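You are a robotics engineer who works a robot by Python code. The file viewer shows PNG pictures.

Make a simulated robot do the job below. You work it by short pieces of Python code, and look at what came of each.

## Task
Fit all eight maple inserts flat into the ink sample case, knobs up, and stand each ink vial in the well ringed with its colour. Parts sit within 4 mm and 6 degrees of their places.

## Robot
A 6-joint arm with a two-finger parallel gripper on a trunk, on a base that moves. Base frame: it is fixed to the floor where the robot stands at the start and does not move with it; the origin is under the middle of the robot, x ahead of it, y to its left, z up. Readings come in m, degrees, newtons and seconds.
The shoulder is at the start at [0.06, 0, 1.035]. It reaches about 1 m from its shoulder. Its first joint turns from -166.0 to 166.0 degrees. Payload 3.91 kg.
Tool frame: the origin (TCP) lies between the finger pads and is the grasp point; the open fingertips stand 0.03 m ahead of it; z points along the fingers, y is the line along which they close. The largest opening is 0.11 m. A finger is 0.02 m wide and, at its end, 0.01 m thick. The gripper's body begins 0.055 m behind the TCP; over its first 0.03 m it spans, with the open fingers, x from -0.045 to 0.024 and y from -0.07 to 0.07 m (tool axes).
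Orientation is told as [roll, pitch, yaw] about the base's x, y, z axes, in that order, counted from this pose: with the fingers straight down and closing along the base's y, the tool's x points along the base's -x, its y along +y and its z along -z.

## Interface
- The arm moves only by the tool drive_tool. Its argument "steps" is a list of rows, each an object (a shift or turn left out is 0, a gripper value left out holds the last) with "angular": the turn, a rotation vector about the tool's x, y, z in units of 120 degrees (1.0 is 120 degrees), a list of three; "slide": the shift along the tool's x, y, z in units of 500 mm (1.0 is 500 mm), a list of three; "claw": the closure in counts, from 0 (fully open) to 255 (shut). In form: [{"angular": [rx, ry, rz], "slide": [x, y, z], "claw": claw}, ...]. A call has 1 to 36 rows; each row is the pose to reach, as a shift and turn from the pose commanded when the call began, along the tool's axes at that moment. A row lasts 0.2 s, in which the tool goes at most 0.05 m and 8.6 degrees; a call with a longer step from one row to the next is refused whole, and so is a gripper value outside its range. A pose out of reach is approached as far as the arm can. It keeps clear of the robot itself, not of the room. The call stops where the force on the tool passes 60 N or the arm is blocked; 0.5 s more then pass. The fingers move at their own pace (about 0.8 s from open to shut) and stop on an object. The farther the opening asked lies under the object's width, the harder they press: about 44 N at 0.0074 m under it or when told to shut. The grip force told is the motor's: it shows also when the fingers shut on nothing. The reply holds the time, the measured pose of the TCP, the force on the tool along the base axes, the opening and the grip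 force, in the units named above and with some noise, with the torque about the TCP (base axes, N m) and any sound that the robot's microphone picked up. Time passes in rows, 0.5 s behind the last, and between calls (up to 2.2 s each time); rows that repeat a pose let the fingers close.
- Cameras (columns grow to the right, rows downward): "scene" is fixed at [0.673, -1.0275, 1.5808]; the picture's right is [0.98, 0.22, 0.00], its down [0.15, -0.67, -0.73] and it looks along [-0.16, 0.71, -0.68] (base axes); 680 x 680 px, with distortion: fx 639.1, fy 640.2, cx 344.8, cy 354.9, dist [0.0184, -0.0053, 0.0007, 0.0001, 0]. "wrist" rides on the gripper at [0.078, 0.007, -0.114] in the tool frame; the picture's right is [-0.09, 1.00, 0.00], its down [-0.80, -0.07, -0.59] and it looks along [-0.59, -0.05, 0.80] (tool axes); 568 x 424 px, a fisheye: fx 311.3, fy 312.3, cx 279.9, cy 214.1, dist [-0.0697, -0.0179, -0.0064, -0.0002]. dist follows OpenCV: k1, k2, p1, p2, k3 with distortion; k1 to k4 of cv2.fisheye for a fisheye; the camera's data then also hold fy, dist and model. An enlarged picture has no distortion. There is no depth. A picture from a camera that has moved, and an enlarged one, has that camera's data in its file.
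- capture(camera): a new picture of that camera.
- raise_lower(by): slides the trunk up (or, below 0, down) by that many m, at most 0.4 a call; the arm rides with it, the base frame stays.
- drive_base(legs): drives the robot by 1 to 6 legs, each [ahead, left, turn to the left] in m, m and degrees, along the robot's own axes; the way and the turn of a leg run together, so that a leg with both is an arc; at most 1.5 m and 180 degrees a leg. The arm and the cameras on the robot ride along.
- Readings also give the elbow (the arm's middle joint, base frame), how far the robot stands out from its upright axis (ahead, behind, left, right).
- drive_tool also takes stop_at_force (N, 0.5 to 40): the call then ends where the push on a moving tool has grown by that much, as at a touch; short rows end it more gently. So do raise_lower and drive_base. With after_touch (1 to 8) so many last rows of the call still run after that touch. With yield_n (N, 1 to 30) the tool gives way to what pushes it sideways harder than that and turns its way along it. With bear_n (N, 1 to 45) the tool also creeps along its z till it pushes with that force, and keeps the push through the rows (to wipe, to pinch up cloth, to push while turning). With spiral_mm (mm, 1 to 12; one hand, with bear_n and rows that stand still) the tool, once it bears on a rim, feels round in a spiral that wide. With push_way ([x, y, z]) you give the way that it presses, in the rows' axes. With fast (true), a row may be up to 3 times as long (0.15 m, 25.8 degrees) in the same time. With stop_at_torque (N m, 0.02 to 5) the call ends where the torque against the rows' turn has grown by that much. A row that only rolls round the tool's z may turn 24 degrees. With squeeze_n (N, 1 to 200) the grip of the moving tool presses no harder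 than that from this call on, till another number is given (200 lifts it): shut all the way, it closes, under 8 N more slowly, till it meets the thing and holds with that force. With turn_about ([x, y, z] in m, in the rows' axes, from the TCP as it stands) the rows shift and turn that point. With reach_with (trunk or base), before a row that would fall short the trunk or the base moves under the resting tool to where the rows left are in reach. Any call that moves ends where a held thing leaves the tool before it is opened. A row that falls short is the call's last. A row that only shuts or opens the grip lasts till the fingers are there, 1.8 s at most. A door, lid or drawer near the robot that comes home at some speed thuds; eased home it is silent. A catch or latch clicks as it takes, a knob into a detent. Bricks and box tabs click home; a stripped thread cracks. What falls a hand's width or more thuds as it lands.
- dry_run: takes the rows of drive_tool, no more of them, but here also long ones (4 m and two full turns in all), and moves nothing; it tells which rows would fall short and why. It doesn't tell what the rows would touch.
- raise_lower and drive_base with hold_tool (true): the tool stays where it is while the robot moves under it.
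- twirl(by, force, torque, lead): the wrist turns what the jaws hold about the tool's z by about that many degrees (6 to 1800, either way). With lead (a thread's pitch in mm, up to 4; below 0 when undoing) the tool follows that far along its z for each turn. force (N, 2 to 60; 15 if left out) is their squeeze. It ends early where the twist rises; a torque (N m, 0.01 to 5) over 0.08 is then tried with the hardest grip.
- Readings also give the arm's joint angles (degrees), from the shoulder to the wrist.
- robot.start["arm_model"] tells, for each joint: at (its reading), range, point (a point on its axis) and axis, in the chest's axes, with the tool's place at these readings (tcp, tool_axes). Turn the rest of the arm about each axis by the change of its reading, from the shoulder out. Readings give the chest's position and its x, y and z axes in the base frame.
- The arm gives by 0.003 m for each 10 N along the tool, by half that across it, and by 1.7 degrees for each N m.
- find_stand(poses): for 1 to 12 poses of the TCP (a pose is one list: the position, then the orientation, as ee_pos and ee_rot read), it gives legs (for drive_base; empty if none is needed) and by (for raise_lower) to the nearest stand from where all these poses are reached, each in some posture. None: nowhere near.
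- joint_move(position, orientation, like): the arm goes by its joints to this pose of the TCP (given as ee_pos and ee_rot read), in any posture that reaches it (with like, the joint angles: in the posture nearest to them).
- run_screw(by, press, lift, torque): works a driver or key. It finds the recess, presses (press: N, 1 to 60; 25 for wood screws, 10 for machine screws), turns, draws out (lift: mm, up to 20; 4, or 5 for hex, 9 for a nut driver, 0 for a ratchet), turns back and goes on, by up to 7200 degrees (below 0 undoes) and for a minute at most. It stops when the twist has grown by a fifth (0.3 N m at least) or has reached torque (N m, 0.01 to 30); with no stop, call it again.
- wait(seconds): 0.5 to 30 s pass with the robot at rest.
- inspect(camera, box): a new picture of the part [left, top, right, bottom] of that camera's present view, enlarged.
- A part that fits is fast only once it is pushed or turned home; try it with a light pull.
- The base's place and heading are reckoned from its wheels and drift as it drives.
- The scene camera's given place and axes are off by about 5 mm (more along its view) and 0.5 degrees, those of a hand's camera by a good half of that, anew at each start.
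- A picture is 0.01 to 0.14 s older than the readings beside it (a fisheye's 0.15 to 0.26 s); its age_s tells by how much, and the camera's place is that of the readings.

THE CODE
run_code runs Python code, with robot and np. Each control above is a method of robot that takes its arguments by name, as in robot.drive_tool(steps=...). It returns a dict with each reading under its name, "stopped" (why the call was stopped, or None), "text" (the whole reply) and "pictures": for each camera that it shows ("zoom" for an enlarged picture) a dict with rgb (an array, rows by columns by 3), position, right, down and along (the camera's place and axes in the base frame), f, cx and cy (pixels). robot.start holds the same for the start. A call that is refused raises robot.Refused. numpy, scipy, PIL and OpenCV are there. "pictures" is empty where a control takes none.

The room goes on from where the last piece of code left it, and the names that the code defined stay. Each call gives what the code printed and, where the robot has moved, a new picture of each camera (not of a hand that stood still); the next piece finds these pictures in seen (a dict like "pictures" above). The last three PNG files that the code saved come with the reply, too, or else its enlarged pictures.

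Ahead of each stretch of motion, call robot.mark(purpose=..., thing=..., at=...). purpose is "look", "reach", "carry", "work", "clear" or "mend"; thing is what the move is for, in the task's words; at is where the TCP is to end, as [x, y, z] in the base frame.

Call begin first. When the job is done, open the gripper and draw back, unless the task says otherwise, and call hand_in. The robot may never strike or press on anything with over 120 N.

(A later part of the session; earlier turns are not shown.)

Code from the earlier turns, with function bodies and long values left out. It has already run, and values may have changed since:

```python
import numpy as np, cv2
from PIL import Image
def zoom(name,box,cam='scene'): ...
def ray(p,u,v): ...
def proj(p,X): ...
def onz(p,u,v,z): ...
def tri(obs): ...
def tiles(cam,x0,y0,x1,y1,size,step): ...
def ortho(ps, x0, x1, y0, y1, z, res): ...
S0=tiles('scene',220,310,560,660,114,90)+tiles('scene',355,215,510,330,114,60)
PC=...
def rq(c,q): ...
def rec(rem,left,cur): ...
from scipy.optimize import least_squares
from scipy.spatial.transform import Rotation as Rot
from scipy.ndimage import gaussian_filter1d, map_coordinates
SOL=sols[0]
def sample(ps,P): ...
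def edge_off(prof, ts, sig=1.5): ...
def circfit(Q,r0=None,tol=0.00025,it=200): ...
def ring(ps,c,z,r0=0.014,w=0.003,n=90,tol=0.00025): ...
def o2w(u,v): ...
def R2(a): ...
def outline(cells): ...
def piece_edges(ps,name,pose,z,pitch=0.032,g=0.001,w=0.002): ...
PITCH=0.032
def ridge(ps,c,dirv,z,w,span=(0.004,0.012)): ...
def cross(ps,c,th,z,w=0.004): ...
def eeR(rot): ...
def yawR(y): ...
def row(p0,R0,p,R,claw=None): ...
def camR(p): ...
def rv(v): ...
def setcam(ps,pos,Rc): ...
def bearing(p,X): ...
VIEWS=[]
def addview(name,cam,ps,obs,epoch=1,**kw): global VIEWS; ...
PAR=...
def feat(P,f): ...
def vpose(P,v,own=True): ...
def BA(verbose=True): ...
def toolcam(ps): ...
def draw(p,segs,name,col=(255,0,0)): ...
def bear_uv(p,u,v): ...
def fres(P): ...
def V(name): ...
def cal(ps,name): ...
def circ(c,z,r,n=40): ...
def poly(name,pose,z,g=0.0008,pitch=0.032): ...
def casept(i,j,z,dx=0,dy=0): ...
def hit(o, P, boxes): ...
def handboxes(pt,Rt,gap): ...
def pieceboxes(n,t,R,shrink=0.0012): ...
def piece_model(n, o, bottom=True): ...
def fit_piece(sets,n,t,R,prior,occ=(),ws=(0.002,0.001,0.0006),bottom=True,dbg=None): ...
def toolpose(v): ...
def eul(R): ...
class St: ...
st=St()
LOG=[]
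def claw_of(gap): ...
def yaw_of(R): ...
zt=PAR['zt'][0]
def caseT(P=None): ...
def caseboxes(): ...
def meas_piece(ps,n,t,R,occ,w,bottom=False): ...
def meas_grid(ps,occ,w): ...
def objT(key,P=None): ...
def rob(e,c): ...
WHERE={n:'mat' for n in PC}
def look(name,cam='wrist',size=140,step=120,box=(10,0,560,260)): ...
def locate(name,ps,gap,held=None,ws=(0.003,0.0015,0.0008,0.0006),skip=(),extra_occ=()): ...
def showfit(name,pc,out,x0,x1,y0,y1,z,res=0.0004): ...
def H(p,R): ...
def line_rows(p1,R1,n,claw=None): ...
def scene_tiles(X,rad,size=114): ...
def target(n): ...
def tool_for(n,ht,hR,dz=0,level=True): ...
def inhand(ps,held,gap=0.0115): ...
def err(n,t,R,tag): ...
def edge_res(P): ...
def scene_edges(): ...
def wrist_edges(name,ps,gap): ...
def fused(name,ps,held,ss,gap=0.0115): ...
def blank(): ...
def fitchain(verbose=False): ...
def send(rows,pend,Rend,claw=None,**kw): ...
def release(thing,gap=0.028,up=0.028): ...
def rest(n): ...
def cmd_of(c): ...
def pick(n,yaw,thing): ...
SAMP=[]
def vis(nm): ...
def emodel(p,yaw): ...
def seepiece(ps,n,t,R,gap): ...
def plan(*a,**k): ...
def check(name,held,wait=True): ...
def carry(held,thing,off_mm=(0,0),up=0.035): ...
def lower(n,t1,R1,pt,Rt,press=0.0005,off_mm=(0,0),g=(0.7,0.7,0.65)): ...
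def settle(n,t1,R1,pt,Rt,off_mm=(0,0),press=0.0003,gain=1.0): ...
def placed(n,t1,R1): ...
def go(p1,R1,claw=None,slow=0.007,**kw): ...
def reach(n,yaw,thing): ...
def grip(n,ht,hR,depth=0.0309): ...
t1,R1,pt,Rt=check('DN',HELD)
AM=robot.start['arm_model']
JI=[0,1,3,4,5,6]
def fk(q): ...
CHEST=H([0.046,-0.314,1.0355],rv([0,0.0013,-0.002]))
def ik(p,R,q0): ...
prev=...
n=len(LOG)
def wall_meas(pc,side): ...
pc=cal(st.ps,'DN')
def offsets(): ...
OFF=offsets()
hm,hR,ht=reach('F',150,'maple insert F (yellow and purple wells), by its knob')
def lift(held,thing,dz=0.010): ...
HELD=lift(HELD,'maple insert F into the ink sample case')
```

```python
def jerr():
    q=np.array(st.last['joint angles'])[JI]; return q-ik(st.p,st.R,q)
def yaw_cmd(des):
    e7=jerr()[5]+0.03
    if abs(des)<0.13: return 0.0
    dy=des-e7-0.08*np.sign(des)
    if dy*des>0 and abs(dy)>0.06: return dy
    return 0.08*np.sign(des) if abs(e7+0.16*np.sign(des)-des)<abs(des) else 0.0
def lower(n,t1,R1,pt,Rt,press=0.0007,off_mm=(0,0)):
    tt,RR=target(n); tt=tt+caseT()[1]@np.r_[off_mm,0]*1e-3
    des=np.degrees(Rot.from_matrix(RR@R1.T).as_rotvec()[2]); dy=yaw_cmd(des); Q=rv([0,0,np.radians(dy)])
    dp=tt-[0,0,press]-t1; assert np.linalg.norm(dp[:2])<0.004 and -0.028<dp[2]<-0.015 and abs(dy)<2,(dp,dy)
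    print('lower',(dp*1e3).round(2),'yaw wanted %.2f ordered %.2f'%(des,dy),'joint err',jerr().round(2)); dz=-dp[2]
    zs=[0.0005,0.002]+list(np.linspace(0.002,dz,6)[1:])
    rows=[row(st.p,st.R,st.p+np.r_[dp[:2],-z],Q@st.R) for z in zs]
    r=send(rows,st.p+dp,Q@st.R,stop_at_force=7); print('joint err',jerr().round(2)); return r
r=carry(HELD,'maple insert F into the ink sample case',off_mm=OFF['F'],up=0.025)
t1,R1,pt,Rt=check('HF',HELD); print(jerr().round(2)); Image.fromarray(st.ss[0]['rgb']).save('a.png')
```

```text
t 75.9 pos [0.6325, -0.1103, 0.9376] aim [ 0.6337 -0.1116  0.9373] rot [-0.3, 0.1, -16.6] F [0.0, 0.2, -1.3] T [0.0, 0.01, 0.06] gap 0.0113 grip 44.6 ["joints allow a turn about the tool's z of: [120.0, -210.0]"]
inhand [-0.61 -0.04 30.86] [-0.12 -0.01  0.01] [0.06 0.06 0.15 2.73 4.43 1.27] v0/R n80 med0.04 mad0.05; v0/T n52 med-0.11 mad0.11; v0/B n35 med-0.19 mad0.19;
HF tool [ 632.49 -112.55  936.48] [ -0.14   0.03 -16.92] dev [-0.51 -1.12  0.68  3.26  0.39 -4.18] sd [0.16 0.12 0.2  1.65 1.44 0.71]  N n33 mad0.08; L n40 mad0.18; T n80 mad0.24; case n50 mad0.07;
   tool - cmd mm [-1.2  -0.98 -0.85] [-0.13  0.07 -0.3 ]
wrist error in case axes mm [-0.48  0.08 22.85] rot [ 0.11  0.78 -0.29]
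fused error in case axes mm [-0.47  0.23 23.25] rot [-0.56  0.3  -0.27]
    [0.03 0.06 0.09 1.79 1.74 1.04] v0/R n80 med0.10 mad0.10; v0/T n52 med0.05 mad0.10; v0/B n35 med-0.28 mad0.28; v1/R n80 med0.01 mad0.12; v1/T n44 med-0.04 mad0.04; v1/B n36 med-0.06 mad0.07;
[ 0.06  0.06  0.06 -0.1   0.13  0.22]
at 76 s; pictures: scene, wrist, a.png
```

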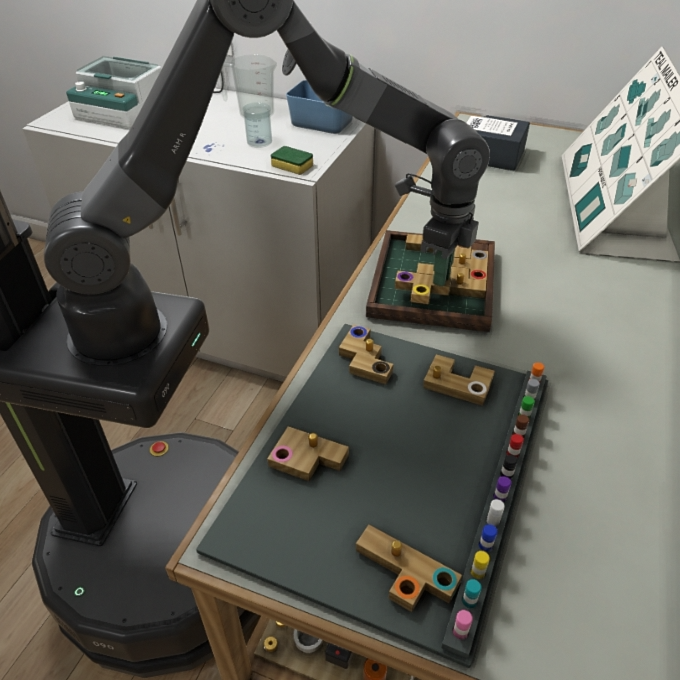

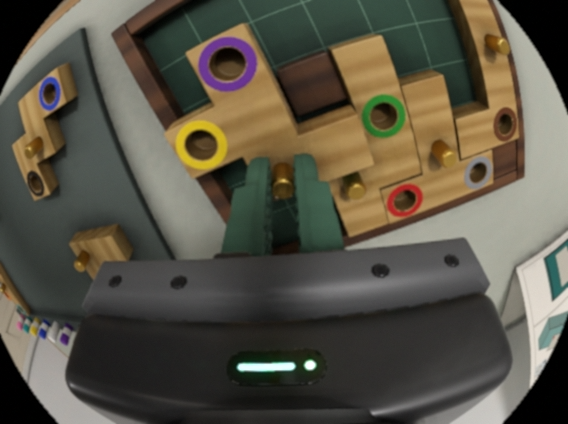

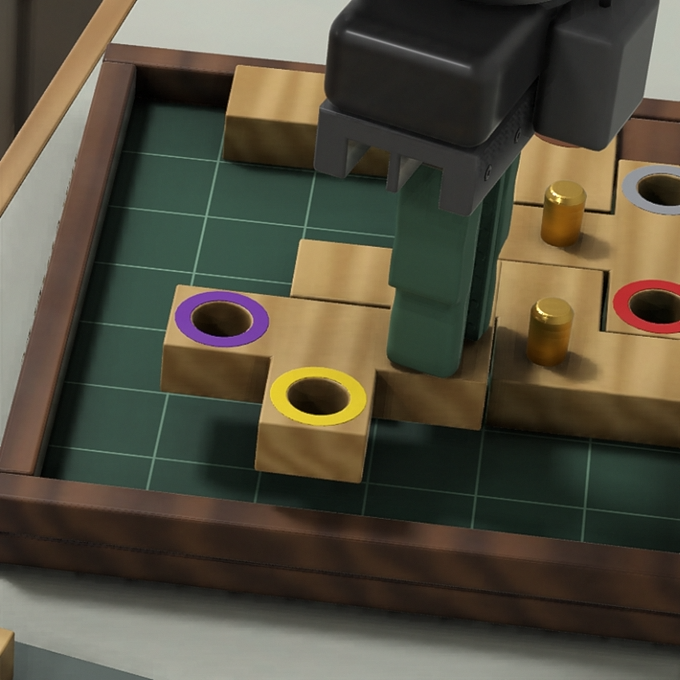

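```python
JM=np.array([0,-0.16,0.22,0,-0.13,0])
def drift(gain=0.7):
    q=np.array(st.last['joint angles'])[JI]; dq=(JM-jerr())*[0,1,1,0,1,0]*gain
    return fk(q+dq)[:3,3]-fk(q)[:3,3]
def lower(n,t1,R1,pt,Rt,press=0.0005,off_mm=(0,0)):
    tt,RR=target(n); tt=tt+caseT()[1]@np.r_[off_mm,0]*1e-3
    des=np.degrees(Rot.from_matrix(RR@R1.T).as_rotvec()[2]); dy=yaw_cmd(des); Q=rv([0,0,np.radians(dy)]); dr=drift()
    dp=tt-[0,0,press]-t1-dr; assert np.linalg.norm(dp[:2])<0.004 and -0.028<dp[2]<-0.015 and abs(dy)<2,(dp,dy)
    print('lower',(dp*1e3).round(2),'drift',(dr*1e3).round(2),'yaw wanted %.2f ordered %.2f'%(des,dy),'joint err',jerr().round(2)); dz=-dp[2]
    zs=[0.0005,0.002]+list(np.linspace(0.002,dz,6)[1:])
    rows=[row(st.p,st.R,st.p+np.r_[dp[:2],-z],Q@st.R) for z in zs]
    r=send(rows,st.p+dp,Q@st.R,stop_at_force=7); print('joint err',jerr().round(2)); return r
r=lower('F',t1,R1,pt,Rt,off_mm=OFF['F'])
t1,R1,pt,Rt=check('DF',HELD); Image.fromarray(st.ss[0]['rgb']).save('a.png')
```

```text
lower [  0.38  -0.1  -24.73] drift [0.08 0.04 0.98] yaw wanted 0.27 ordered 0.08 joint err [ 0.06  0.06  0.06 -0.1   0.13  0.22]
t 78.2 pos [0.6314, -0.1128, 0.9123] aim [ 0.6341 -0.1117  0.9126] rot [-0.2, 0.1, -16.7] F [1.8, 1.9, 0.7] T [0.12, -0.08, -0.05] gap 0.0113 grip 44.4 ["joints allow a turn about the tool's z of: [120.0, -210.0]"]
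joint err [ 0.14 -0.27  0.38 -0.   -0.05  0.23]
inhand [-0.64  0.03 30.82] [-0.2   0.25  0.  ] [0.06 0.07 0.15 2.73 4.52 1.3 ] v0/R n80 med0.05 mad0.05; v0/T n52 med-0.12 mad0.12; v0/B n27 med-0.10 mad0.13;
DF tool [ 632.01 -113.79  913.03] [  0.09   0.06 -16.97] dev [-0.29 -0.71  0.42  4.88  2.15 -1.67] sd [0.1  0.08 0.16 1.37 1.3  0.57]  N n40 mad0.09; L n40 mad0.12; T n68 mad0.27; case n54 mad0.06;
   tool - cmd mm [-2.06 -2.13  0.43] [ 0.11  0.03 -0.43]
wrist error in case axes mm [-0.92 -0.96 -0.56] rot [ 0.42  0.46 -0.34]
fused error in case axes mm [-1.   -0.81 -0.06] rot [-0.33  0.09 -0.4 ]
    [0.03 0.06 0.1  1.87 1.84 1.06] v0/R n80 med0.14 mad0.14; v0/T n52 med-0.00 mad0.07; v0/B n27 med-0.11 mad0.22; v1/R n80 med0.01 mad0.09; v1/T n44 med-0.09 mad0.09; v1/B n20 med-0.18 mad0.23;
at 79 s; pictures: scene, wrist, a.png
```

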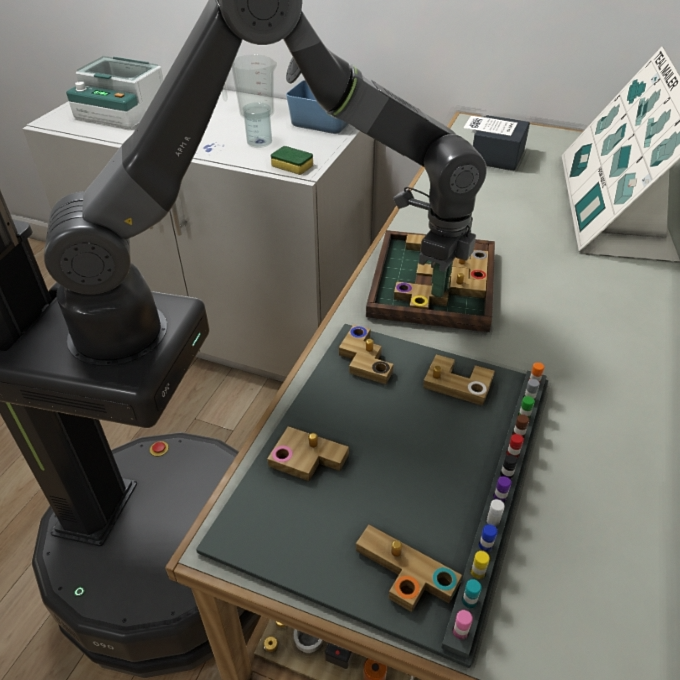

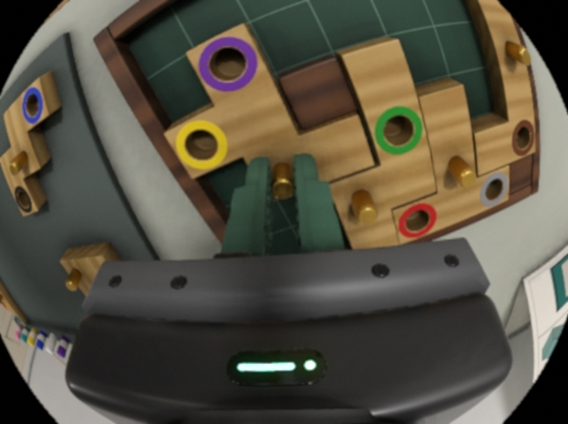

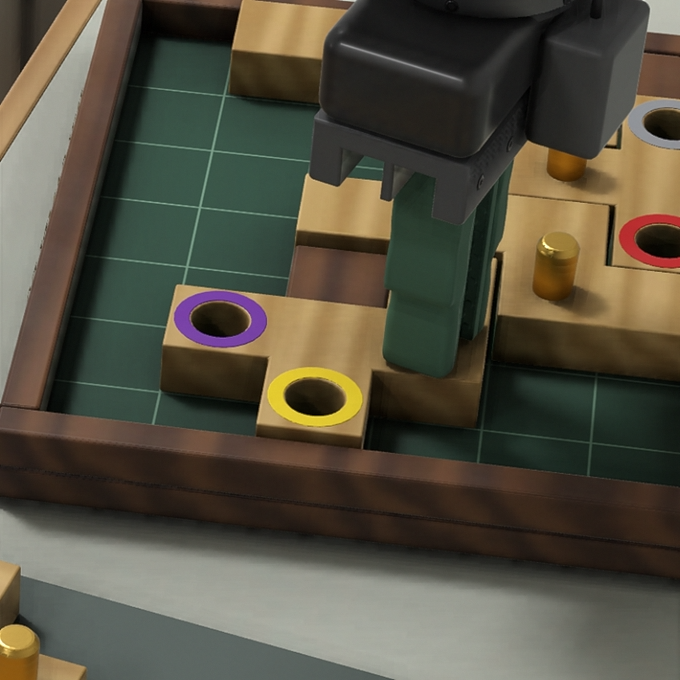

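```python
def settle(n,t1,R1,pt,Rt,off_mm=(0,0),press=0.0001,lift=0.0004):
    tt,RR=target(n); tt=tt+caseT()[1]@np.r_[off_mm,0]*1e-3
    des=np.degrees(Rot.from_matrix(RR@R1.T).as_rotvec()[2]); dy=yaw_cmd(des); Q=rv([0,0,np.radians(dy)])
    dp=tt-[0,0,press]-t1
    assert np.linalg.norm(dp)<0.003 and abs(dy)<1.5
    print('settle',(dp*1e3).round(2),des,dy)
    rows=[row(st.p,st.R,st.p+np.r_[dp[:2],lift],Q@st.R),row(st.p,st.R,st.p+dp,Q@st.R)]
    r=send(rows,st.p+dp,Q@st.R); print('joint err',jerr().round(2)); return r
r=settle('F',t1,R1,pt,Rt,off_mm=(-0.1,-0.05))
t1,R1,pt,Rt=check('EF',HELD); blank()
```

```text
settle [ 0.87  0.8  -0.04] 0.3990870462817555 0.06356152754744022
t 79.3 pos [0.6334, -0.1129, 0.9121] aim [ 0.6349 -0.1109  0.9126] rot [-0.1, 0.4, -16.6] F [-2.4, 0.7, 3.3] T [0.08, 0.03, -0.01] gap 0.0113 grip 43.7 ["joints allow a turn about the tool's z of: [120.0, -210.0]"]
joint err [ 0.37 -0.08  0.    0.1   0.34 -0.04]
inhand [-0.68 -0.   30.43] [-0.62  0.63 -0.03] [0.06 0.06 0.16 2.86 4.59 1.31] v0/R n80 med0.06 mad0.06; v0/T n52 med-0.12 mad0.12; v0/B n26 med-0.01 mad0.16;
EF tool [ 633.85 -113.72  912.94] [  0.02   0.22 -16.89] dev [ 0.72 -1.68  1.65  3.2   0.04 -1.62] sd [0.11 0.08 0.16 1.39 1.31 0.57]  N n40 mad0.09; L n40 mad0.13; T n69 mad0.26; case n53 mad0.05;
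   tool - cmd mm [-1.09 -2.86  0.39] [ 0.08  0.21 -0.41]
wrist error in case axes mm [ 0.85 -1.01 -0.26] rot [ 0.83  0.27 -0.29]
fused error in case axes mm [ 0.78 -0.89  0.18] rot [-0.06 -0.08 -0.37]
    [0.03 0.06 0.1  2.03 1.87 1.08] v0/R n80 med0.13 mad0.13; v0/T n52 med-0.04 mad0.08; v0/B n26 med-0.05 mad0.29; v1/R n80 med0.02 mad0.09; v1/T n44 med-0.15 mad0.15; v1/B n19 med-0.27 mad0.27;
at 80 s; pictures: scene, wrist, none.png
```

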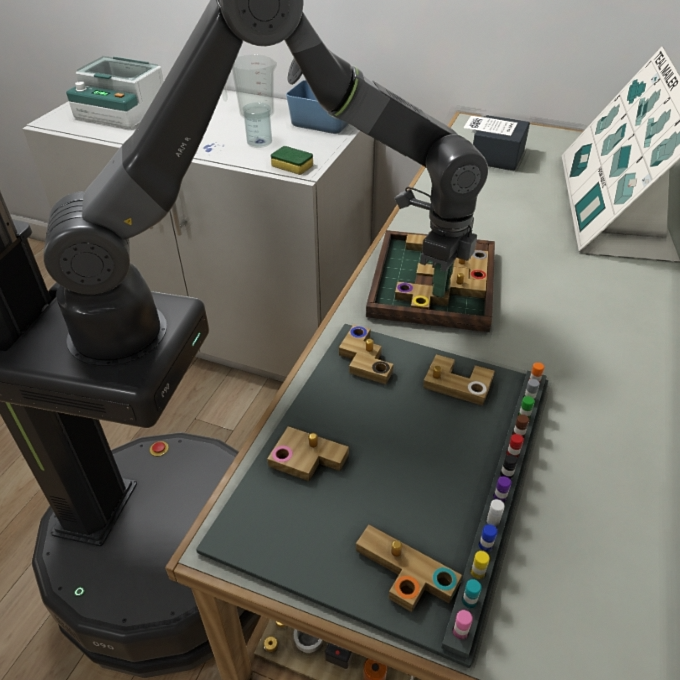

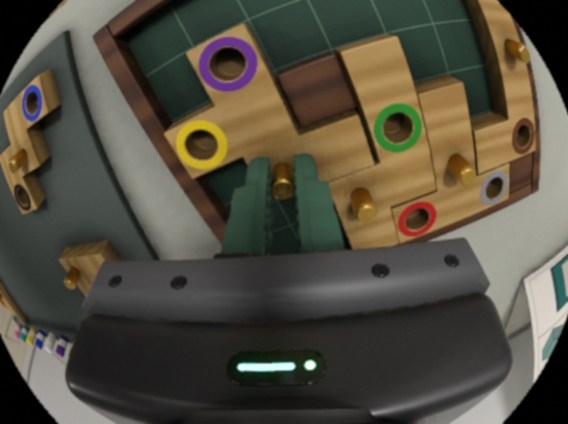

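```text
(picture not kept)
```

```python
prev=None
for i,(p,R,ep,er,ja) in enumerate(LOG):
    q=np.array(ja)[JI]; qc=ik(p,R,q)
    if i>=7: print(i,'read-cmd',(q-qc).round(2),'dq',(qc-prev).round(2),'pos read-cmd',((np.array(ep)-p)*1e3).round(1),eul(eeR(er)@R.T).round(1))
    prev=qc
n=len(LOG)
for nm,i in (('M4',10),('HL',11),('DL',12),('EL',13),('RN',15),('HN',17),('DN',18),('RF',20),('HF',n-3),('DF',n-2),('EF',n-1)):
    p,R,ep,er,ja=LOG[i]; q=np.array(ja)[JI]; qv=ik(*toolpose(V(nm)),q); print(nm,i,'vis-cmd',(qv-ik(p,R,q)).round(2),'vis-read',(qv-q).round(2),'pos vis-read',((toolpose(V(nm))[0]-ep)*1e3).round(1))
blank()
```

```text
7 read-cmd [ 0.03 -0.27  0.33 -0.06 -0.03  0.17] dq [-14.15 -12.09   8.4   -0.09   3.6   51.19] pos read-cmd [0. 0. 0.] [0. 0. 0.]
8 read-cmd [ 0.31 -0.38  0.77  0.02 -0.66 -0.21] dq [ 20.11  14.1  -17.74  25.71  13.33  34.98] pos read-cmd [-2.2 -2.1 -1.7] [-0.  -0.2 -0.2]
9 read-cmd [ 0.18 -0.25  0.8   0.1  -0.33 -0.17] dq [-1.17  1.28  1.47  0.52 -2.94 -0.24] pos read-cmd [-3.9 -1.7 -2.4] [ 0.2  0.2 -0.1]
10 read-cmd [ 0.2  -0.32  0.6  -0.05 -0.54 -0.07] dq [ -6.82  -3.74   7.6  -26.15 -13.29  16.4 ] pos read-cmd [-1.8 -0.5 -1.4] [-0.1 -0.2  0.1]
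11 read-cmd [ 0.27  0.04  0.1   0.12 -0.18  0.14] dq [ -57.57   -0.96   -1.8    -0.07    2.74 -130.21] pos read-cmd [ 0.2 -0.4 -2.7] [ 0.1  0.1 -0.2]
12 read-cmd [ 0.29 -0.2   0.24  0.03 -0.13 -0.16] dq [-0.12  1.84  0.66  0.09 -2.35 -0.1 ] pos read-cmd [-0.3  0.  -1.7] [0.1 0.  0.1]
13 read-cmd [ 0.2  -0.19  0.18  0.03 -0.08 -0.1 ] dq [-0.01  0.19 -0.14  0.   -0.05  0.05] pos read-cmd [-1.   0.8 -0.5] [ 0.1 -0.1  0.1]
14 read-cmd [ 0.2  -0.24  0.18  0.03 -0.03 -0.11] dq [-0.   -2.15 -1.   -0.    3.15  0.  ] pos read-cmd [-1.1  0.7 -0.4] [-0.   0.1  0.1]
15 read-cmd [ 0.02 -0.18  0.45  0.15 -0.32  0.12] dq [ 50.58 -13.15  30.94  -0.02 -17.91   4.37] pos read-cmd [-3.   1.2 -0.5] [ 0.2 -0.  -0. ]
16 read-cmd [ 0.12 -0.16  0.3   0.15  0.01  0.02] dq [-0.    0.98  0.15  0.   -1.12 -0.  ] pos read-cmd [-2.6 -0.9 -0.3] [0.3 0.1 0. ]
17 read-cmd [ 0.02 -0.18  0.4  -0.3  -0.26  0.56] dq [-37.    12.02 -30.2   -0.05  18.17  23.86] pos read-cmd [-0.8 -0.3 -1. ] [-0.4 -0.2 -0.3]
18 read-cmd [ 0.11 -0.11  0.23  0.05 -0.17  0.02] dq [ 0.02  1.82  0.78  0.15 -2.6  -0.26] pos read-cmd [-1.7 -0.  -0.3] [ 0.  -0.1  0.1]
19 read-cmd [ 0.21 -0.05  0.04  0.06 -0.04 -0.09] dq [-0.   -2.16 -1.01 -0.    3.17  0.01] pos read-cmd [ 0.3  0.4 -0.3] [-0.  -0.   0.1]
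20 read-cmd [ 0.09 -0.29  0.59 -0.34 -0.26  0.44] dq [ 32.91  -4.86  14.75  -0.1   -9.88 -56.82] pos read-cmd [-3.  -0.2 -1.1] [-0.3  0.1 -0.1]
21 read-cmd [-0.03 -0.15  0.43 -0.34 -0.13  0.56] dq [-0.08  0.86  0.06  0.   -0.92  0.08] pos read-cmd [-0.7  0.2 -0.9] [-0.3  0.1 -0.1]
22 read-cmd [ 0.07 -0.24  0.44 -0.34 -0.06  0.46] dq [ 0.   -0.91 -0.31 -0.    1.22  0.  ] pos read-cmd [-2.8 -0.7 -1.2] [-0.2  0.2 -0.1]
23 read-cmd [ 0.06  0.06  0.06 -0.1   0.13  0.22] dq [-31.49   0.8   -5.32  -0.04   4.51 198.14] pos read-cmd [-1.2  1.3  0.3] [-0.3  0.2  0. ]
24 read-cmd [ 0.14 -0.27  0.38 -0.   -0.05  0.23] dq [ 0.03  2.13  0.78 -0.   -2.92 -0.11] pos read-cmd [-2.7 -1.1 -0.3] [-0.2  0.2 -0.2]
25 read-cmd [ 0.37 -0.08  0.    0.1   0.34 -0.04] dq [-0.03  0.11 -0.22 -0.    0.11 -0.03] pos read-cmd [-1.5 -2.  -0.5] [ 0.   0.4 -0.1]
M4 10 vis-cmd [ 0.04 -0.39  0.77  0.12 -0.87  0.06] vis-read [-0.17 -0.07  0.17  0.17 -0.33  0.12] pos vis-read [-0.   1.   1.4]
HL 11 vis-cmd [ 0.21  0.03  0.11  0.21 -0.08  0.16] vis-read [-0.06 -0.01  0.01  0.09  0.1   0.01] pos vis-read [ 0.2 -1.3  1.7]
DL 12 vis-cmd [ 0.22 -0.2   0.28  0.17 -0.05 -0.16] vis-read [-0.07 -0.    0.04  0.14  0.08 -0.  ] pos vis-read [ 0.2 -2.6  2.2]
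EL 13 vis-cmd [ 0.18 -0.19  0.19  0.13  0.07 -0.1 ] vis-read [-0.03  0.    0.01  0.1   0.15  0.  ] pos vis-read [ 0.9 -2.9  1.4]
RN 15 vis-cmd [ 0.1  -0.08  0.21  0.3  -0.09 -0.08] vis-read [ 0.08  0.1  -0.24  0.15  0.23 -0.2 ] pos vis-read [ 1.4 -1.   0. ]
HN 17 vis-cmd [ 0.07 -0.08  0.32 -0.11 -0.23  0.44] vis-read [ 0.05  0.11 -0.08  0.19  0.04 -0.12] pos vis-read [ 0.1 -1.3  0.2]
DN 18 vis-cmd [ 0.03  0.04  0.02  0.18  0.2  -0.01] vis-read [-0.07  0.15 -0.21  0.13  0.37 -0.04] pos vis-read [ 0.7 -0.3 -0.4]
RF 20 vis-cmd [ 0.01 -0.14  0.34 -0.27  0.05  0.46] vis-read [-0.08  0.15 -0.25  0.07  0.3   0.03] pos vis-read [ 0.6 -0.5  1. ]
HF 23 vis-cmd [ 0.   -0.04  0.27 -0.09 -0.1   0.34] vis-read [-0.06 -0.1   0.2   0.01 -0.23  0.12] pos vis-read [-0.  -2.2 -1.1]
DF 24 vis-cmd [ 0.14 -0.31  0.53  0.13 -0.24  0.22] vis-read [-0.   -0.04  0.15  0.13 -0.19 -0.01] pos vis-read [ 0.6 -1.   0.7]
EF 25 vis-cmd [ 0.27 -0.18  0.25  0.2   0.08  0.02] vis-read [-0.1  -0.1   0.25  0.1  -0.26  0.07] pos vis-read [ 0.5 -0.8  0.8]
at 80 s; pictures: none.png
```

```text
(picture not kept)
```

```python
dp=caseT()[1]@np.array([-0.0007,0.0008,0.0007]); Q=rv([0,0,np.radians(0.22)])
rows=[row(st.p,st.R,st.p+dp*[f,f,1],rv([0,0,np.radians(0.22*f)])@st.R) for f in (0.5,1)]
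r=send(rows,st.p+dp,Q@st.R); print(jerr().round(2))
t1,R1,pt,Rt=check('FF',HELD); blank()
```

```text
t 80.6 pos [0.6335, -0.1118, 0.9122] aim [ 0.6342 -0.1101  0.9133] rot [-0.1, 0.2, -16.3] F [-0.1, -1.0, 2.7] T [0.04, 0.02, 0.01] gap 0.0113 grip 44.1 ["joints allow a turn about the tool's z of: [120.0, -210.0]"]
[ 0.17 -0.08  0.14 -0.    0.1  -0.03]
inhand [-0.63  0.07 30.82] [-0.35  0.25  0.06] [0.06 0.06 0.15 2.73 4.52 1.28] v0/R n80 med0.04 mad0.04; v0/T n52 med-0.11 mad0.11; v0/B n26 med-0.09 mad0.16;
FF tool [ 633.16 -112.35  912.92] [  0.01   0.13 -16.47] dev [-1.43 -0.68  0.76  3.12  1.96 -3.06] sd [0.1  0.08 0.16 1.38 1.31 0.54]  N n40 mad0.09; L n40 mad0.11; T n67 mad0.28; case n55 mad0.05;
   tool - cmd mm [-1.05 -2.25 -0.34] [ 0.04  0.12 -0.2 ]
wrist error in case axes mm [ 0.23  0.46 -0.67] rot [0.51 0.55 0.22]
fused error in case axes mm [ 0.14  0.6  -0.08] rot [-0.23  0.09  0.17]
    [0.03 0.06 0.1  1.94 1.85 1.08] v0/R n80 med0.14 mad0.14; v0/T n52 med0.06 mad0.08; v0/B n26 med-0.21 mad0.23; v1/R n80 med0.00 mad0.11; v1/T n44 med-0.08 mad0.08; v1/B n23 med-0.05 mad0.10;
at 81 s; pictures: scene, wrist, none.png
```

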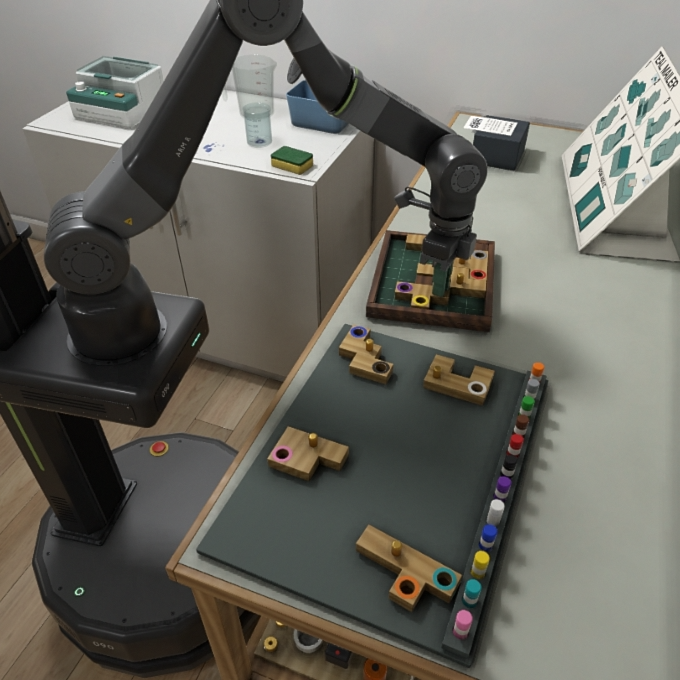

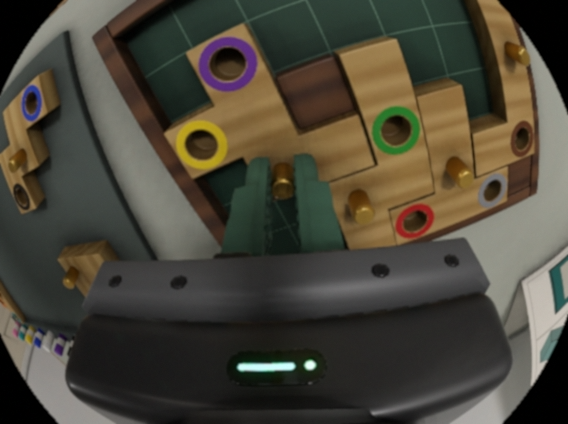

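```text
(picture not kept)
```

```python
placed('F',t1,R1); r=release('maple insert F')
hm,hR,ht=reach('W',35,'maple insert W (blue and black wells), by its knob')
for n in 'TLNF': ss=rest(n)
OFF=offsets()
ss=scene_tiles(casept(3,3.5,0.875),0.125); g=meas_grid(ss,[b for m in PC if WHERE[m]=='in' for b in pieceboxes(m,*objT(('in',m)),-0.001)],0.001)
pos,R=vpose(PAR,V('S0')); t,Rk=caseT(); e=(((t+g['L']@Rk.T-pos)@R)*g['M']).sum(1); print('grid',len(e),np.median(abs(e))*1e3)
Image.fromarray(ortho(ss,0.48,0.76,-0.2,0.1,PAR['zc'][0],0.00035)).save('a.png')
```

```text
t 82.8 pos [0.6331, -0.1108, 0.9405] aim [ 0.6342 -0.1101  0.9413] rot [-0.3, 0.2, -16.2] F [0.0, -0.1, 0.1] T [-0.03, -0.03, 0.03] gap 0.0281 grip 0.1 ["joints allow a turn about the tool's z of: [120.0, -210.0]"]
t 86.3 pos [0.539, -0.2846, 0.917] aim [ 0.5411 -0.2841  0.9184] rot [0.1, 0.2, 34.8] F [-0.2, 0.7, 1.0] T [0.01, 0.01, -0.01] gap 0.0302 grip 0.0 ["joints allow a turn about the tool's z of: [190.0, -150.0]"]
RW tool [ 539.08 -285.26  918.68] [ 0.21 -0.23 34.62] dev [ 0.06 -0.96  2.1   3.99 -0.69  0.04] sd [0.2  0.17 0.2  1.71 3.98 1.4 ]  W n80 mad0.04; P n18 mad0.05;
   tool - cmd mm [-1.97 -1.2   0.24] [ 0.3  -0.07 -0.38]
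from map [-1.09  0.39 40.05]
in tool frame [-1.03  0.34 39.99] [-0.06  0.3   0.08] [0.07 0.07 0.11 3.24 4.48 1.76] v0/R n61 med0.01 mad0.04; v0/T n19 med-0.12 mad0.12; v0/B n54 med-0.16 mad0.16;
rest error in case axes mm [0.21 0.11 0.  ] rot [ 0.   -0.    0.11]
    [0.03 0.1  0.05 0.46 0.48 1.07] v0/R n80 med-0.00 mad0.06; v0/T n58 med-0.02 mad0.05;
rest error in case axes mm [ 0.06  0.44 -0.  ] rot [ 0.   -0.    0.02]
    [0.04 0.13 0.05 0.5  0.49 1.76] v0/R n40 med0.00 mad0.03; v0/T n58 med-0.01 mad0.05;
rest error in case axes mm [-0.13  0.89  0.  ] rot [ 0.   -0.    0.23]
    [0.07 0.11 0.05 0.49 0.49 2.13] v0/R n40 med-0.02 mad0.05; v0/T n63 med-0.00 mad0.04;
rest error in case axes mm [ 0.07  1.1  -0.  ] rot [-0.01  0.    0.08]
    [0.06 0.12 0.05 0.49 0.5  1.75] v0/R n25 med-0.03 mad0.08; v0/T n48 med0.02 mad0.12;
{'W': array([0.04, 0.47]), 'U': array([0.03, 0.53]), 'P': array([0.05, 0.5 ]), 'Y': array([-0.06,  0.42])} min gap 1.01
grid 39 0.04666445597387159
at 87 s; pictures: scene, wrist, a.png
```

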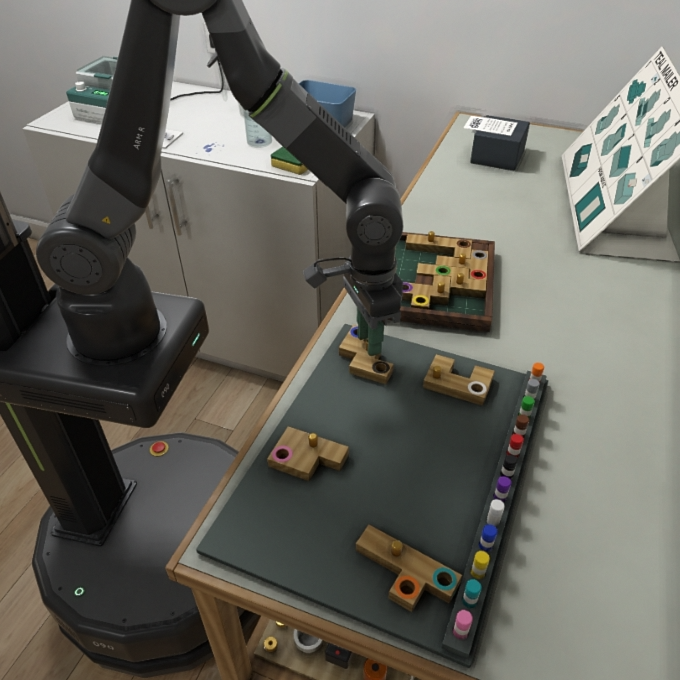

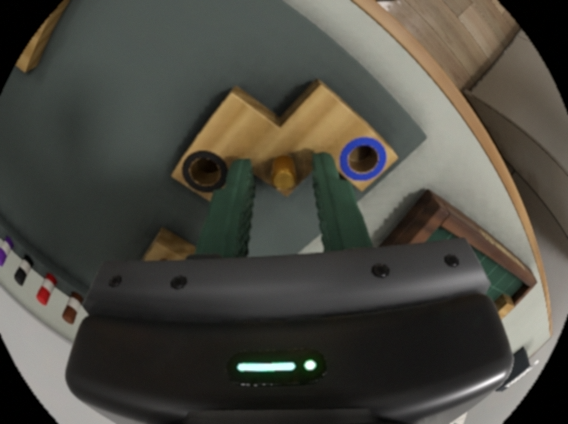

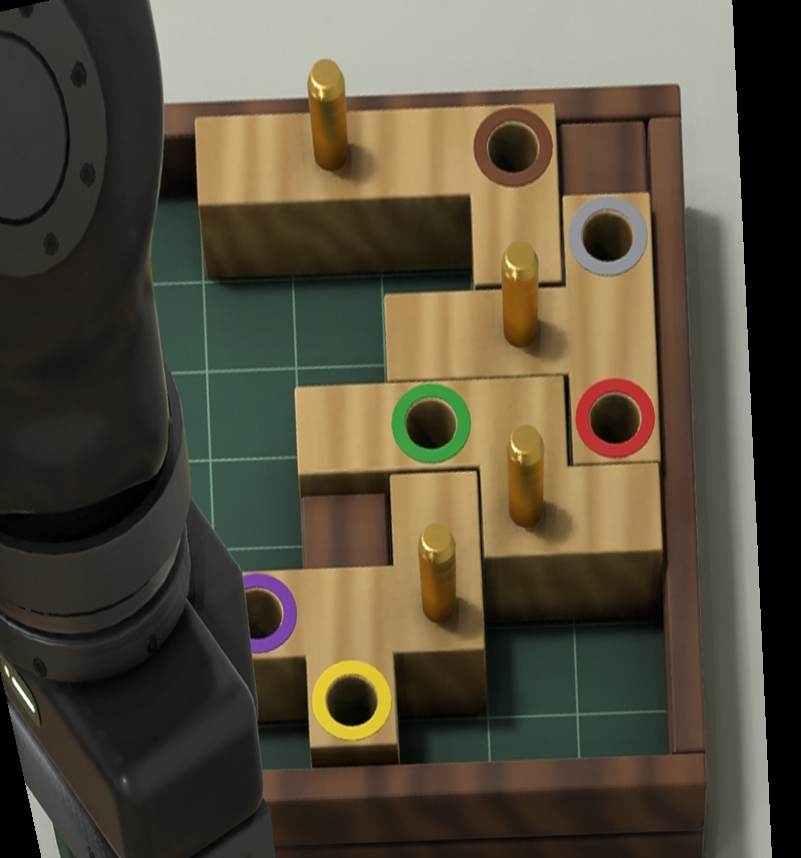

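```python
HELD=grip('W',hm,hR,0.0308)
assert HELD[1][2]<0.032 and st.last['finger_gap']>=0.0112
r=carry(HELD,'maple insert W into the ink sample case',off_mm=(-0.1,0.5))
t1,R1,pt,Rt=check('HW',HELD); print(jerr().round(2)); Image.fromarray(st.ss[0]['rgb']).save('a.png')
```

```text
t 88.3 pos [0.5391, -0.2841, 0.9075] aim [ 0.5417 -0.283   0.9092] rot [0.2, 0.2, 34.8] F [-0.4, -0.3, -0.4] T [0.01, -0.02, 0.0] gap 0.0114 grip 44.1 ['mean force: [0.06, 0.28, 0.24]', "joints allow a turn about the tool's z of: [190.0, -150.0]"]
inhand [-0.23 -0.12 30.97] [ 0.07 -0.06 -0.1 ] [0.06 0.06 0.1  2.88 4.15 1.71] v0/R n80 med0.01 mad0.03; v0/T n32 med-0.11 mad0.11; v0/B n54 med-0.17 mad0.17;
[ -0.3    0.25 -44.86]
STOPPED stopped in row 8: the held thing left the tool; the commanded pose is now the measured one
t 90.2 pos [0.5574, -0.1991, 0.9807] aim [ 0.5574 -0.1991  0.9807] rot [-0.4, 0.3, 9.5] F [0.4, 0.0, -0.3] T [-0.04, 0.03, 0.02] gap 0.0 grip 31.6 ["joints allow a turn about the tool's z of: [160.0, -180.0]", 'stopped in row 8: the held thing left the tool; the commanded pose is now the measured one']
Traceback (most recent call last):
  File "code51", line 4, in <module>
    r=carry(HELD,'maple insert W into the ink sample case',off_mm=(-0.1,0.5))
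  File "code35", line 25, in carry
    assert not r['stopped']
           ^^^^^^^^^^^^^^^^
AssertionError
at 90 s; pictures: scene, wrist, 488_zoom.png, 489_zoom.png, 490_zoom.png
```

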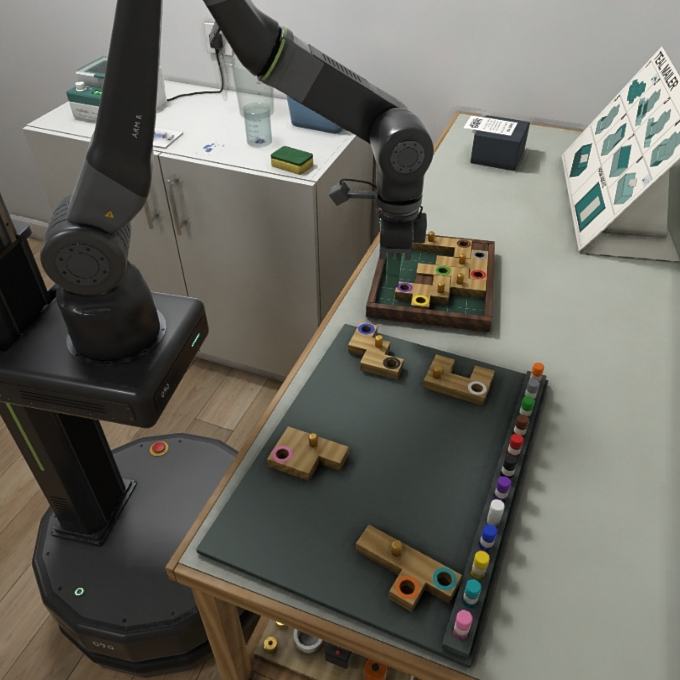

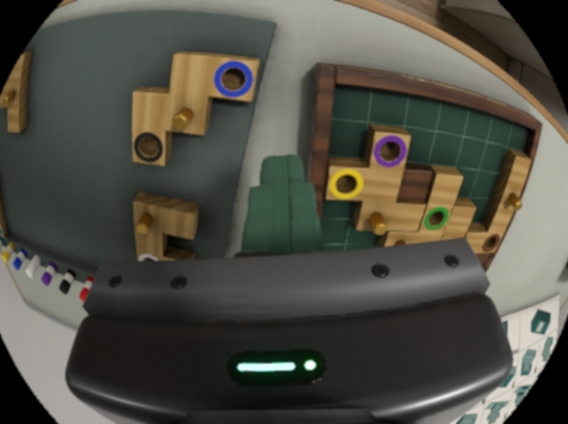

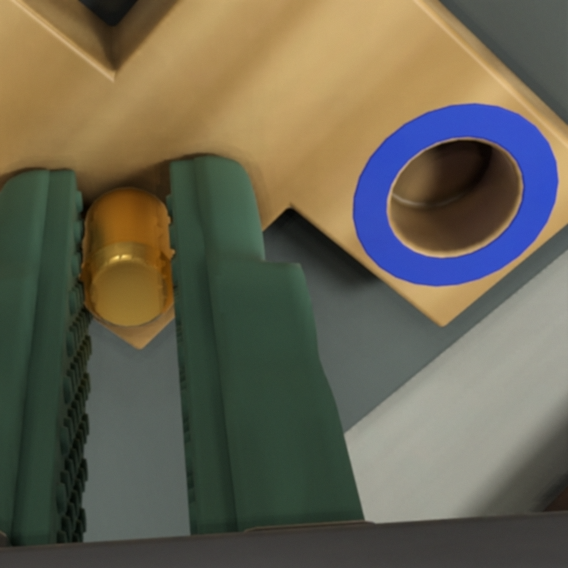

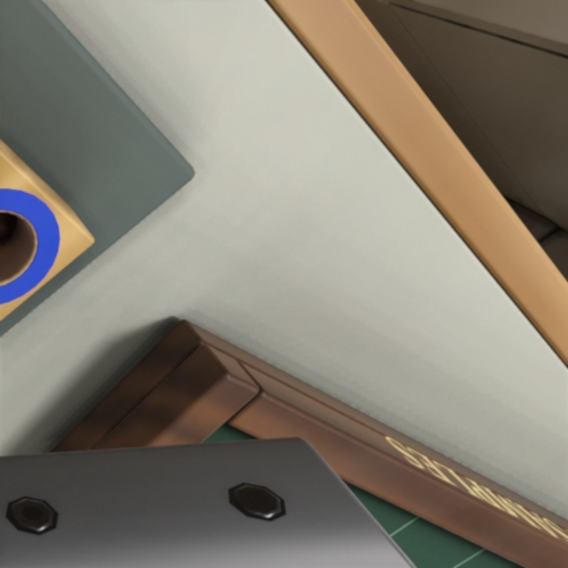

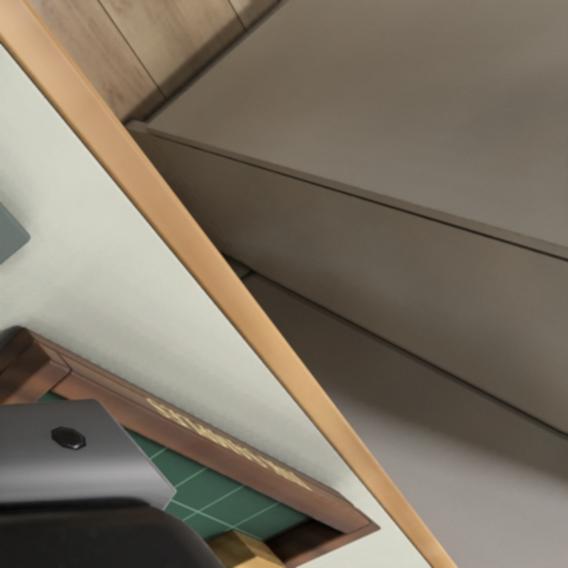

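```python
robot.wait(seconds=0.5)
M5=look('M5'); WHERE['W']='hand'
pc,pt,Rt=locate('M5',M5,0.0); SAMP.append((st.cid,H(st.p,st.R),'M5')); print((pt-st.p)*1e3,eul(Rt@st.R.T))
w=cal([robot.capture(camera='wrist')['pictures']['wrist']],'M5')[0]
rb=ring(pc,onz(w,233,78,zt),zt); rk=ring(pc,onz(w,148,146,zt),zt); print(rb,rk)
v=rk[0][:2]-rb[0][:2]; a=np.arctan2(v[1],v[0])+np.pi/4; k=(rk[0]+rb[0])/2
ss=scene_tiles(k,0.055)
t1,R1,sd,info=fit_piece([pc,ss],'W',k,rv([0,0,a]),np.r_[.003,.003,.002,.02,.02,.05],handboxes(pt,Rt,0),ws=(0.0015,0.001,0.0006),bottom=False)
print(t1,eul(R1),info,(t1[:2]-PAR[('mat','W')][:2])*1e3)
WNEW=np.r_[t1[:2],np.radians(eul(R1)[2])]
print(st.last['text']); blank()
```

```text
M5 tool [ 558.56 -200.11  981.3 ] [-0.39  0.18  9.57] dev [ 0.07 -0.95  0.68  2.16  0.41 -0.43] sd [0.14 0.11 0.08 0.42 1.06 0.3 ]  U n24 mad0.04; N n33 mad0.07; F n80 mad0.17; P n72 mad0.10; case n64 mad0.05;
[ 1.16126152 -1.01197844  0.60366749] [ 0.03311497 -0.11378705  0.07292503]
(array([ 0.52507781, -0.23651569,  0.87852719]), np.float64(0.013823316730959743), np.float64(1.0), np.float64(2.5335033263587675e-05)) (array([ 0.58025353, -0.30778297,  0.87852719]), np.float64(0.013834849733766062), np.float64(1.0), np.float64(2.597521893392955e-05))
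[ 0.55271278 -0.27210246  0.87854486] [-0.15447364  0.05439126 -7.28103578] v0/R n80 med0.14 mad0.14; v0/T n54 med-0.02 mad0.09; v1/R n80 med-0.01 mad0.05; v1/T n48 med-0.05 mad0.06; [12.90676177 12.0172231 ]
t: 90.2
ee_pos: [0.5574, -0.1991, 0.9807]
ee_rot: [-0.4, 0.3, 9.5]
contact_force: [0.4, 0.0, -0.3]
torque: [-0.04, 0.03, 0.02]
finger_gap: 0.0
grip_force: 31.6
joint angles: [-22.3, 32.6, 0.0, 90.6, -0.4, 57.1, 13.1]
elbow: [0.2799, -0.2439, 1.4254]
joints allow a turn about the tool's z of: [160.0, -180.0]
trunk travel left (down, up): [-0.45, 0.09]
robot x, y, heading: [0.0443, -0.3182, -0.0]
stands out: [0.562, 0.28, 0.28, 0.28]
chest position: [0.0457, -0.3146, 1.0351]
chest axes: [[1.0, 0.0021, -0.0009], [-0.0021, 1.0, -0.0001], [0.0009, 0.0001, 1.0]]
stopped in row 8: the held thing left the tool; the commanded pose is now the measured one
at 91 s; pictures: scene, wrist, none.png
```

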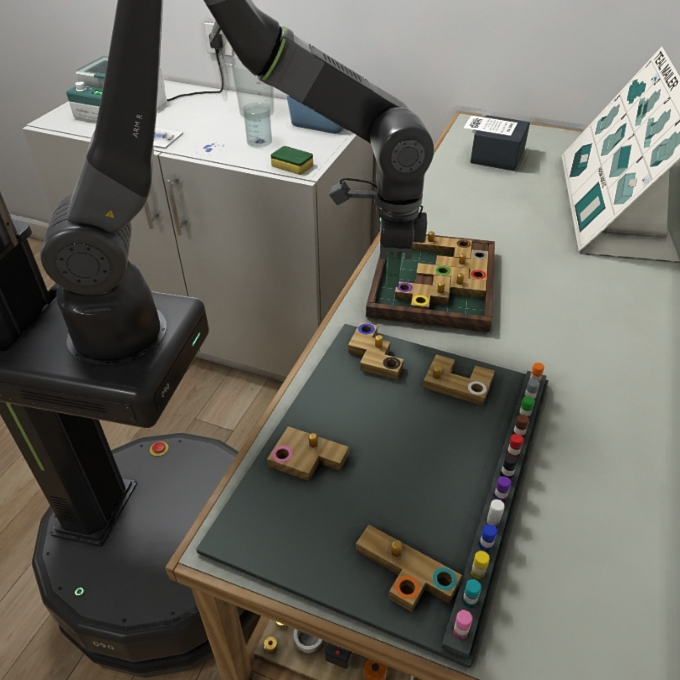

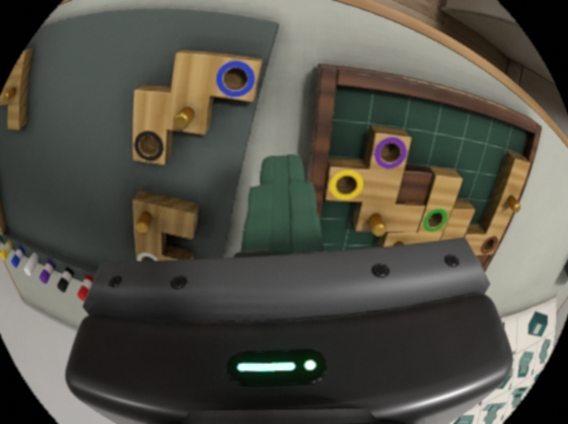

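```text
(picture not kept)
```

```python
for v in VIEWS:
    if v.get('edges'): v['edges']=[(k,g) for k,g in v['edges'] if k!=('mat','W')]
PAR[('mat','W')]=WNEW; WHERE['W']='mat'
def reach(n,yaw,thing,purpose='reach',zsafe=0.972):
    k=PAR[('mat',n)]; pa=np.r_[k[:2],PAR['zt'][0]+0.039]; R1=yawR(yaw); p1=pa-emodel(pa,yaw)
    robot.mark(purpose=purpose,thing=thing,at=list(map(float,pa-[0,0,0.008])))
    r=go(p1,R1,zsafe=zsafe,up=0.0,down=0.022,claw=claw_of(0.030),clawspan=(0,0.5)); assert not r['stopped']
    nm='R%s%d'%(n,len(LOG))
    robot.wait(seconds=0.5); ps=look(nm); t0,R0p=objT(('mat',n))
    pc,pt,Rt=locate(nm,ps,0.03); SAMP.append((st.cid,H(st.p,st.R),nm)); print('   tool - cmd mm',((pt-st.p)*1e3).round(2),eul(Rt@st.R.T).round(2))
    print('from map',(Rt.T@(t0-pt)*1e3).round(2))
    ht,hR=seepiece(ps,n,Rt.T@(t0-pt),Rt.T@R0p,0.03)
    return Rt.T@(t0-pt),hR,ht
hm,hR,ht=reach('W',38,'maple insert W that slipped: grip its knob again',purpose='mend',zsafe=None)
assert np.linalg.norm(hm-ht)<0.001
HELD=grip('W',(hm+ht)/2,hR,0.0310)
def lift(held,thing,zs=(0.002,0.006,0.012,0.020,0.029,0.037,0.042)):
    n=held[0]; pa,R1=tool_for(n,held[1],held[2],0)
    robot.mark(purpose='carry',thing=thing,at=list(map(float,pa)))
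    p1=st.p+[0,0,zs[-1]]; r=send([row(st.p,st.R,st.p+[0,0,z],st.R) for z in zs],p1,st.R.copy()); assert not r['stopped']
    return inhand(look('U'+n),held)
HELD=lift(HELD,'maple insert W into the ink sample case'); blank()
```

```text
t 93.0 pos [0.5532, -0.2699, 0.9148] aim [ 0.552  -0.2712  0.9168] rot [0.2, 0.1, 38.3] F [0.0, 0.8, -0.1] T [-0.01, -0.02, 0.0] gap 0.03 grip 0.1 ["joints allow a turn about the tool's z of: [190.0, -140.0]"]
RW32 tool [ 553.34 -270.99  917.38] [ 0.02 -0.08 38.  ] dev [ 0.87 -0.86  1.05 -1.   -0.35 -1.82] sd [0.19 0.13 0.19 2.02 3.67 1.53]  W n89 mad0.03; P n6 mad0.02; case n1 mad0.02;
   tool - cmd mm [1.34 0.26 0.56] [ 0.07 -0.05 -0.  ]
from map [ 1.24 -0.51 38.74]
in tool frame [ 1.32 -0.51 38.63] [-0.24  0.28  0.01] [0.07 0.06 0.11 3.07 4.38 1.69] v0/R n65 med0.01 mad0.03; v0/T n24 med-0.10 mad0.11; v0/B n54 med-0.17 mad0.17;
t 94.7 pos [0.5526, -0.2734, 0.91] aim [ 0.5512 -0.2724  0.9091] rot [0.2, 0.1, 38.3] F [0.0, 0.2, 2.9] T [0.05, 0.08, -0.02] gap 0.0112 grip 43.9 ['mean force: [0.01, -0.17, 0.2]', "joints allow a turn about the tool's z of: [190.0, -140.0]"]
inhand [-0.8  -0.12 32.  ] [-0.03 -0.11 -0.16] [0.06 0.06 0.1  2.89 4.15 1.72] v0/R n80 med0.00 mad0.03; v0/T n32 med-0.11 mad0.12; v0/B n54 med-0.17 mad0.17;
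[ -0.34   0.21 -45.43]
t 96.5 pos [0.5548, -0.2724, 0.9533] aim [ 0.5512 -0.2724  0.9511] rot [0.2, 0.0, 38.3] F [0.1, 0.4, -0.5] T [0.04, -0.01, -0.03] gap 0.0112 grip 43.8 ["joints allow a turn about the tool's z of: [190.0, -140.0]"]
inhand [-0.77 -0.12 31.97] [ 0.02  0.07 -0.01] [0.06 0.06 0.1  2.95 4.22 1.76] v0/R n80 med0.01 mad0.03; v0/T n32 med-0.15 mad0.16; v0/B n54 med-0.22 mad0.22;
at 97 s; pictures: scene, wrist, none.png
```

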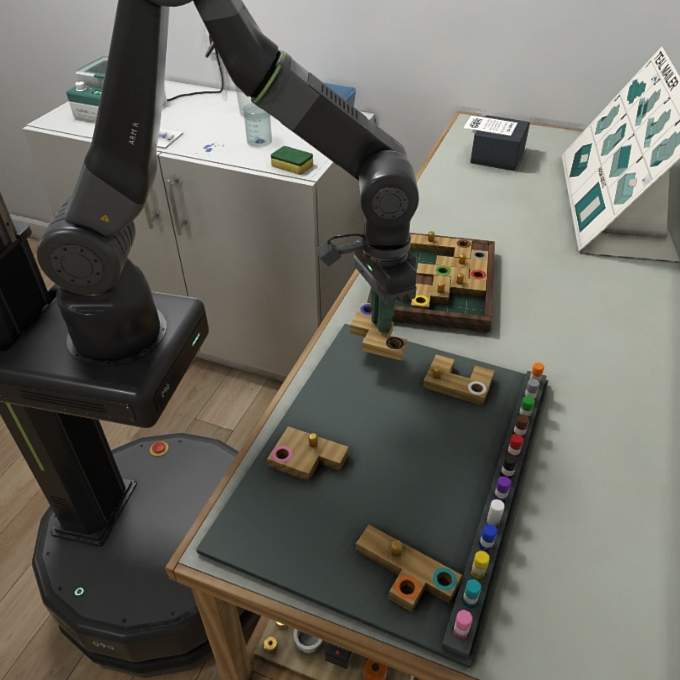

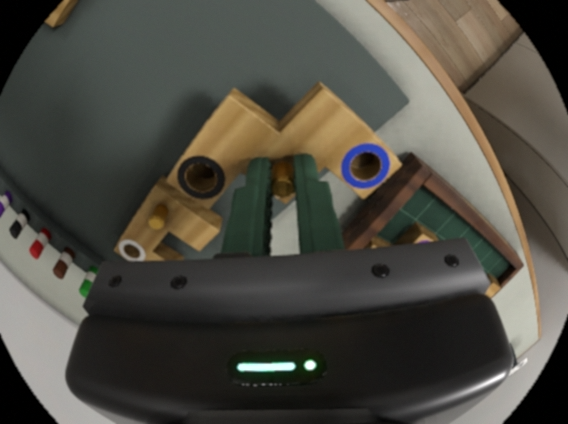

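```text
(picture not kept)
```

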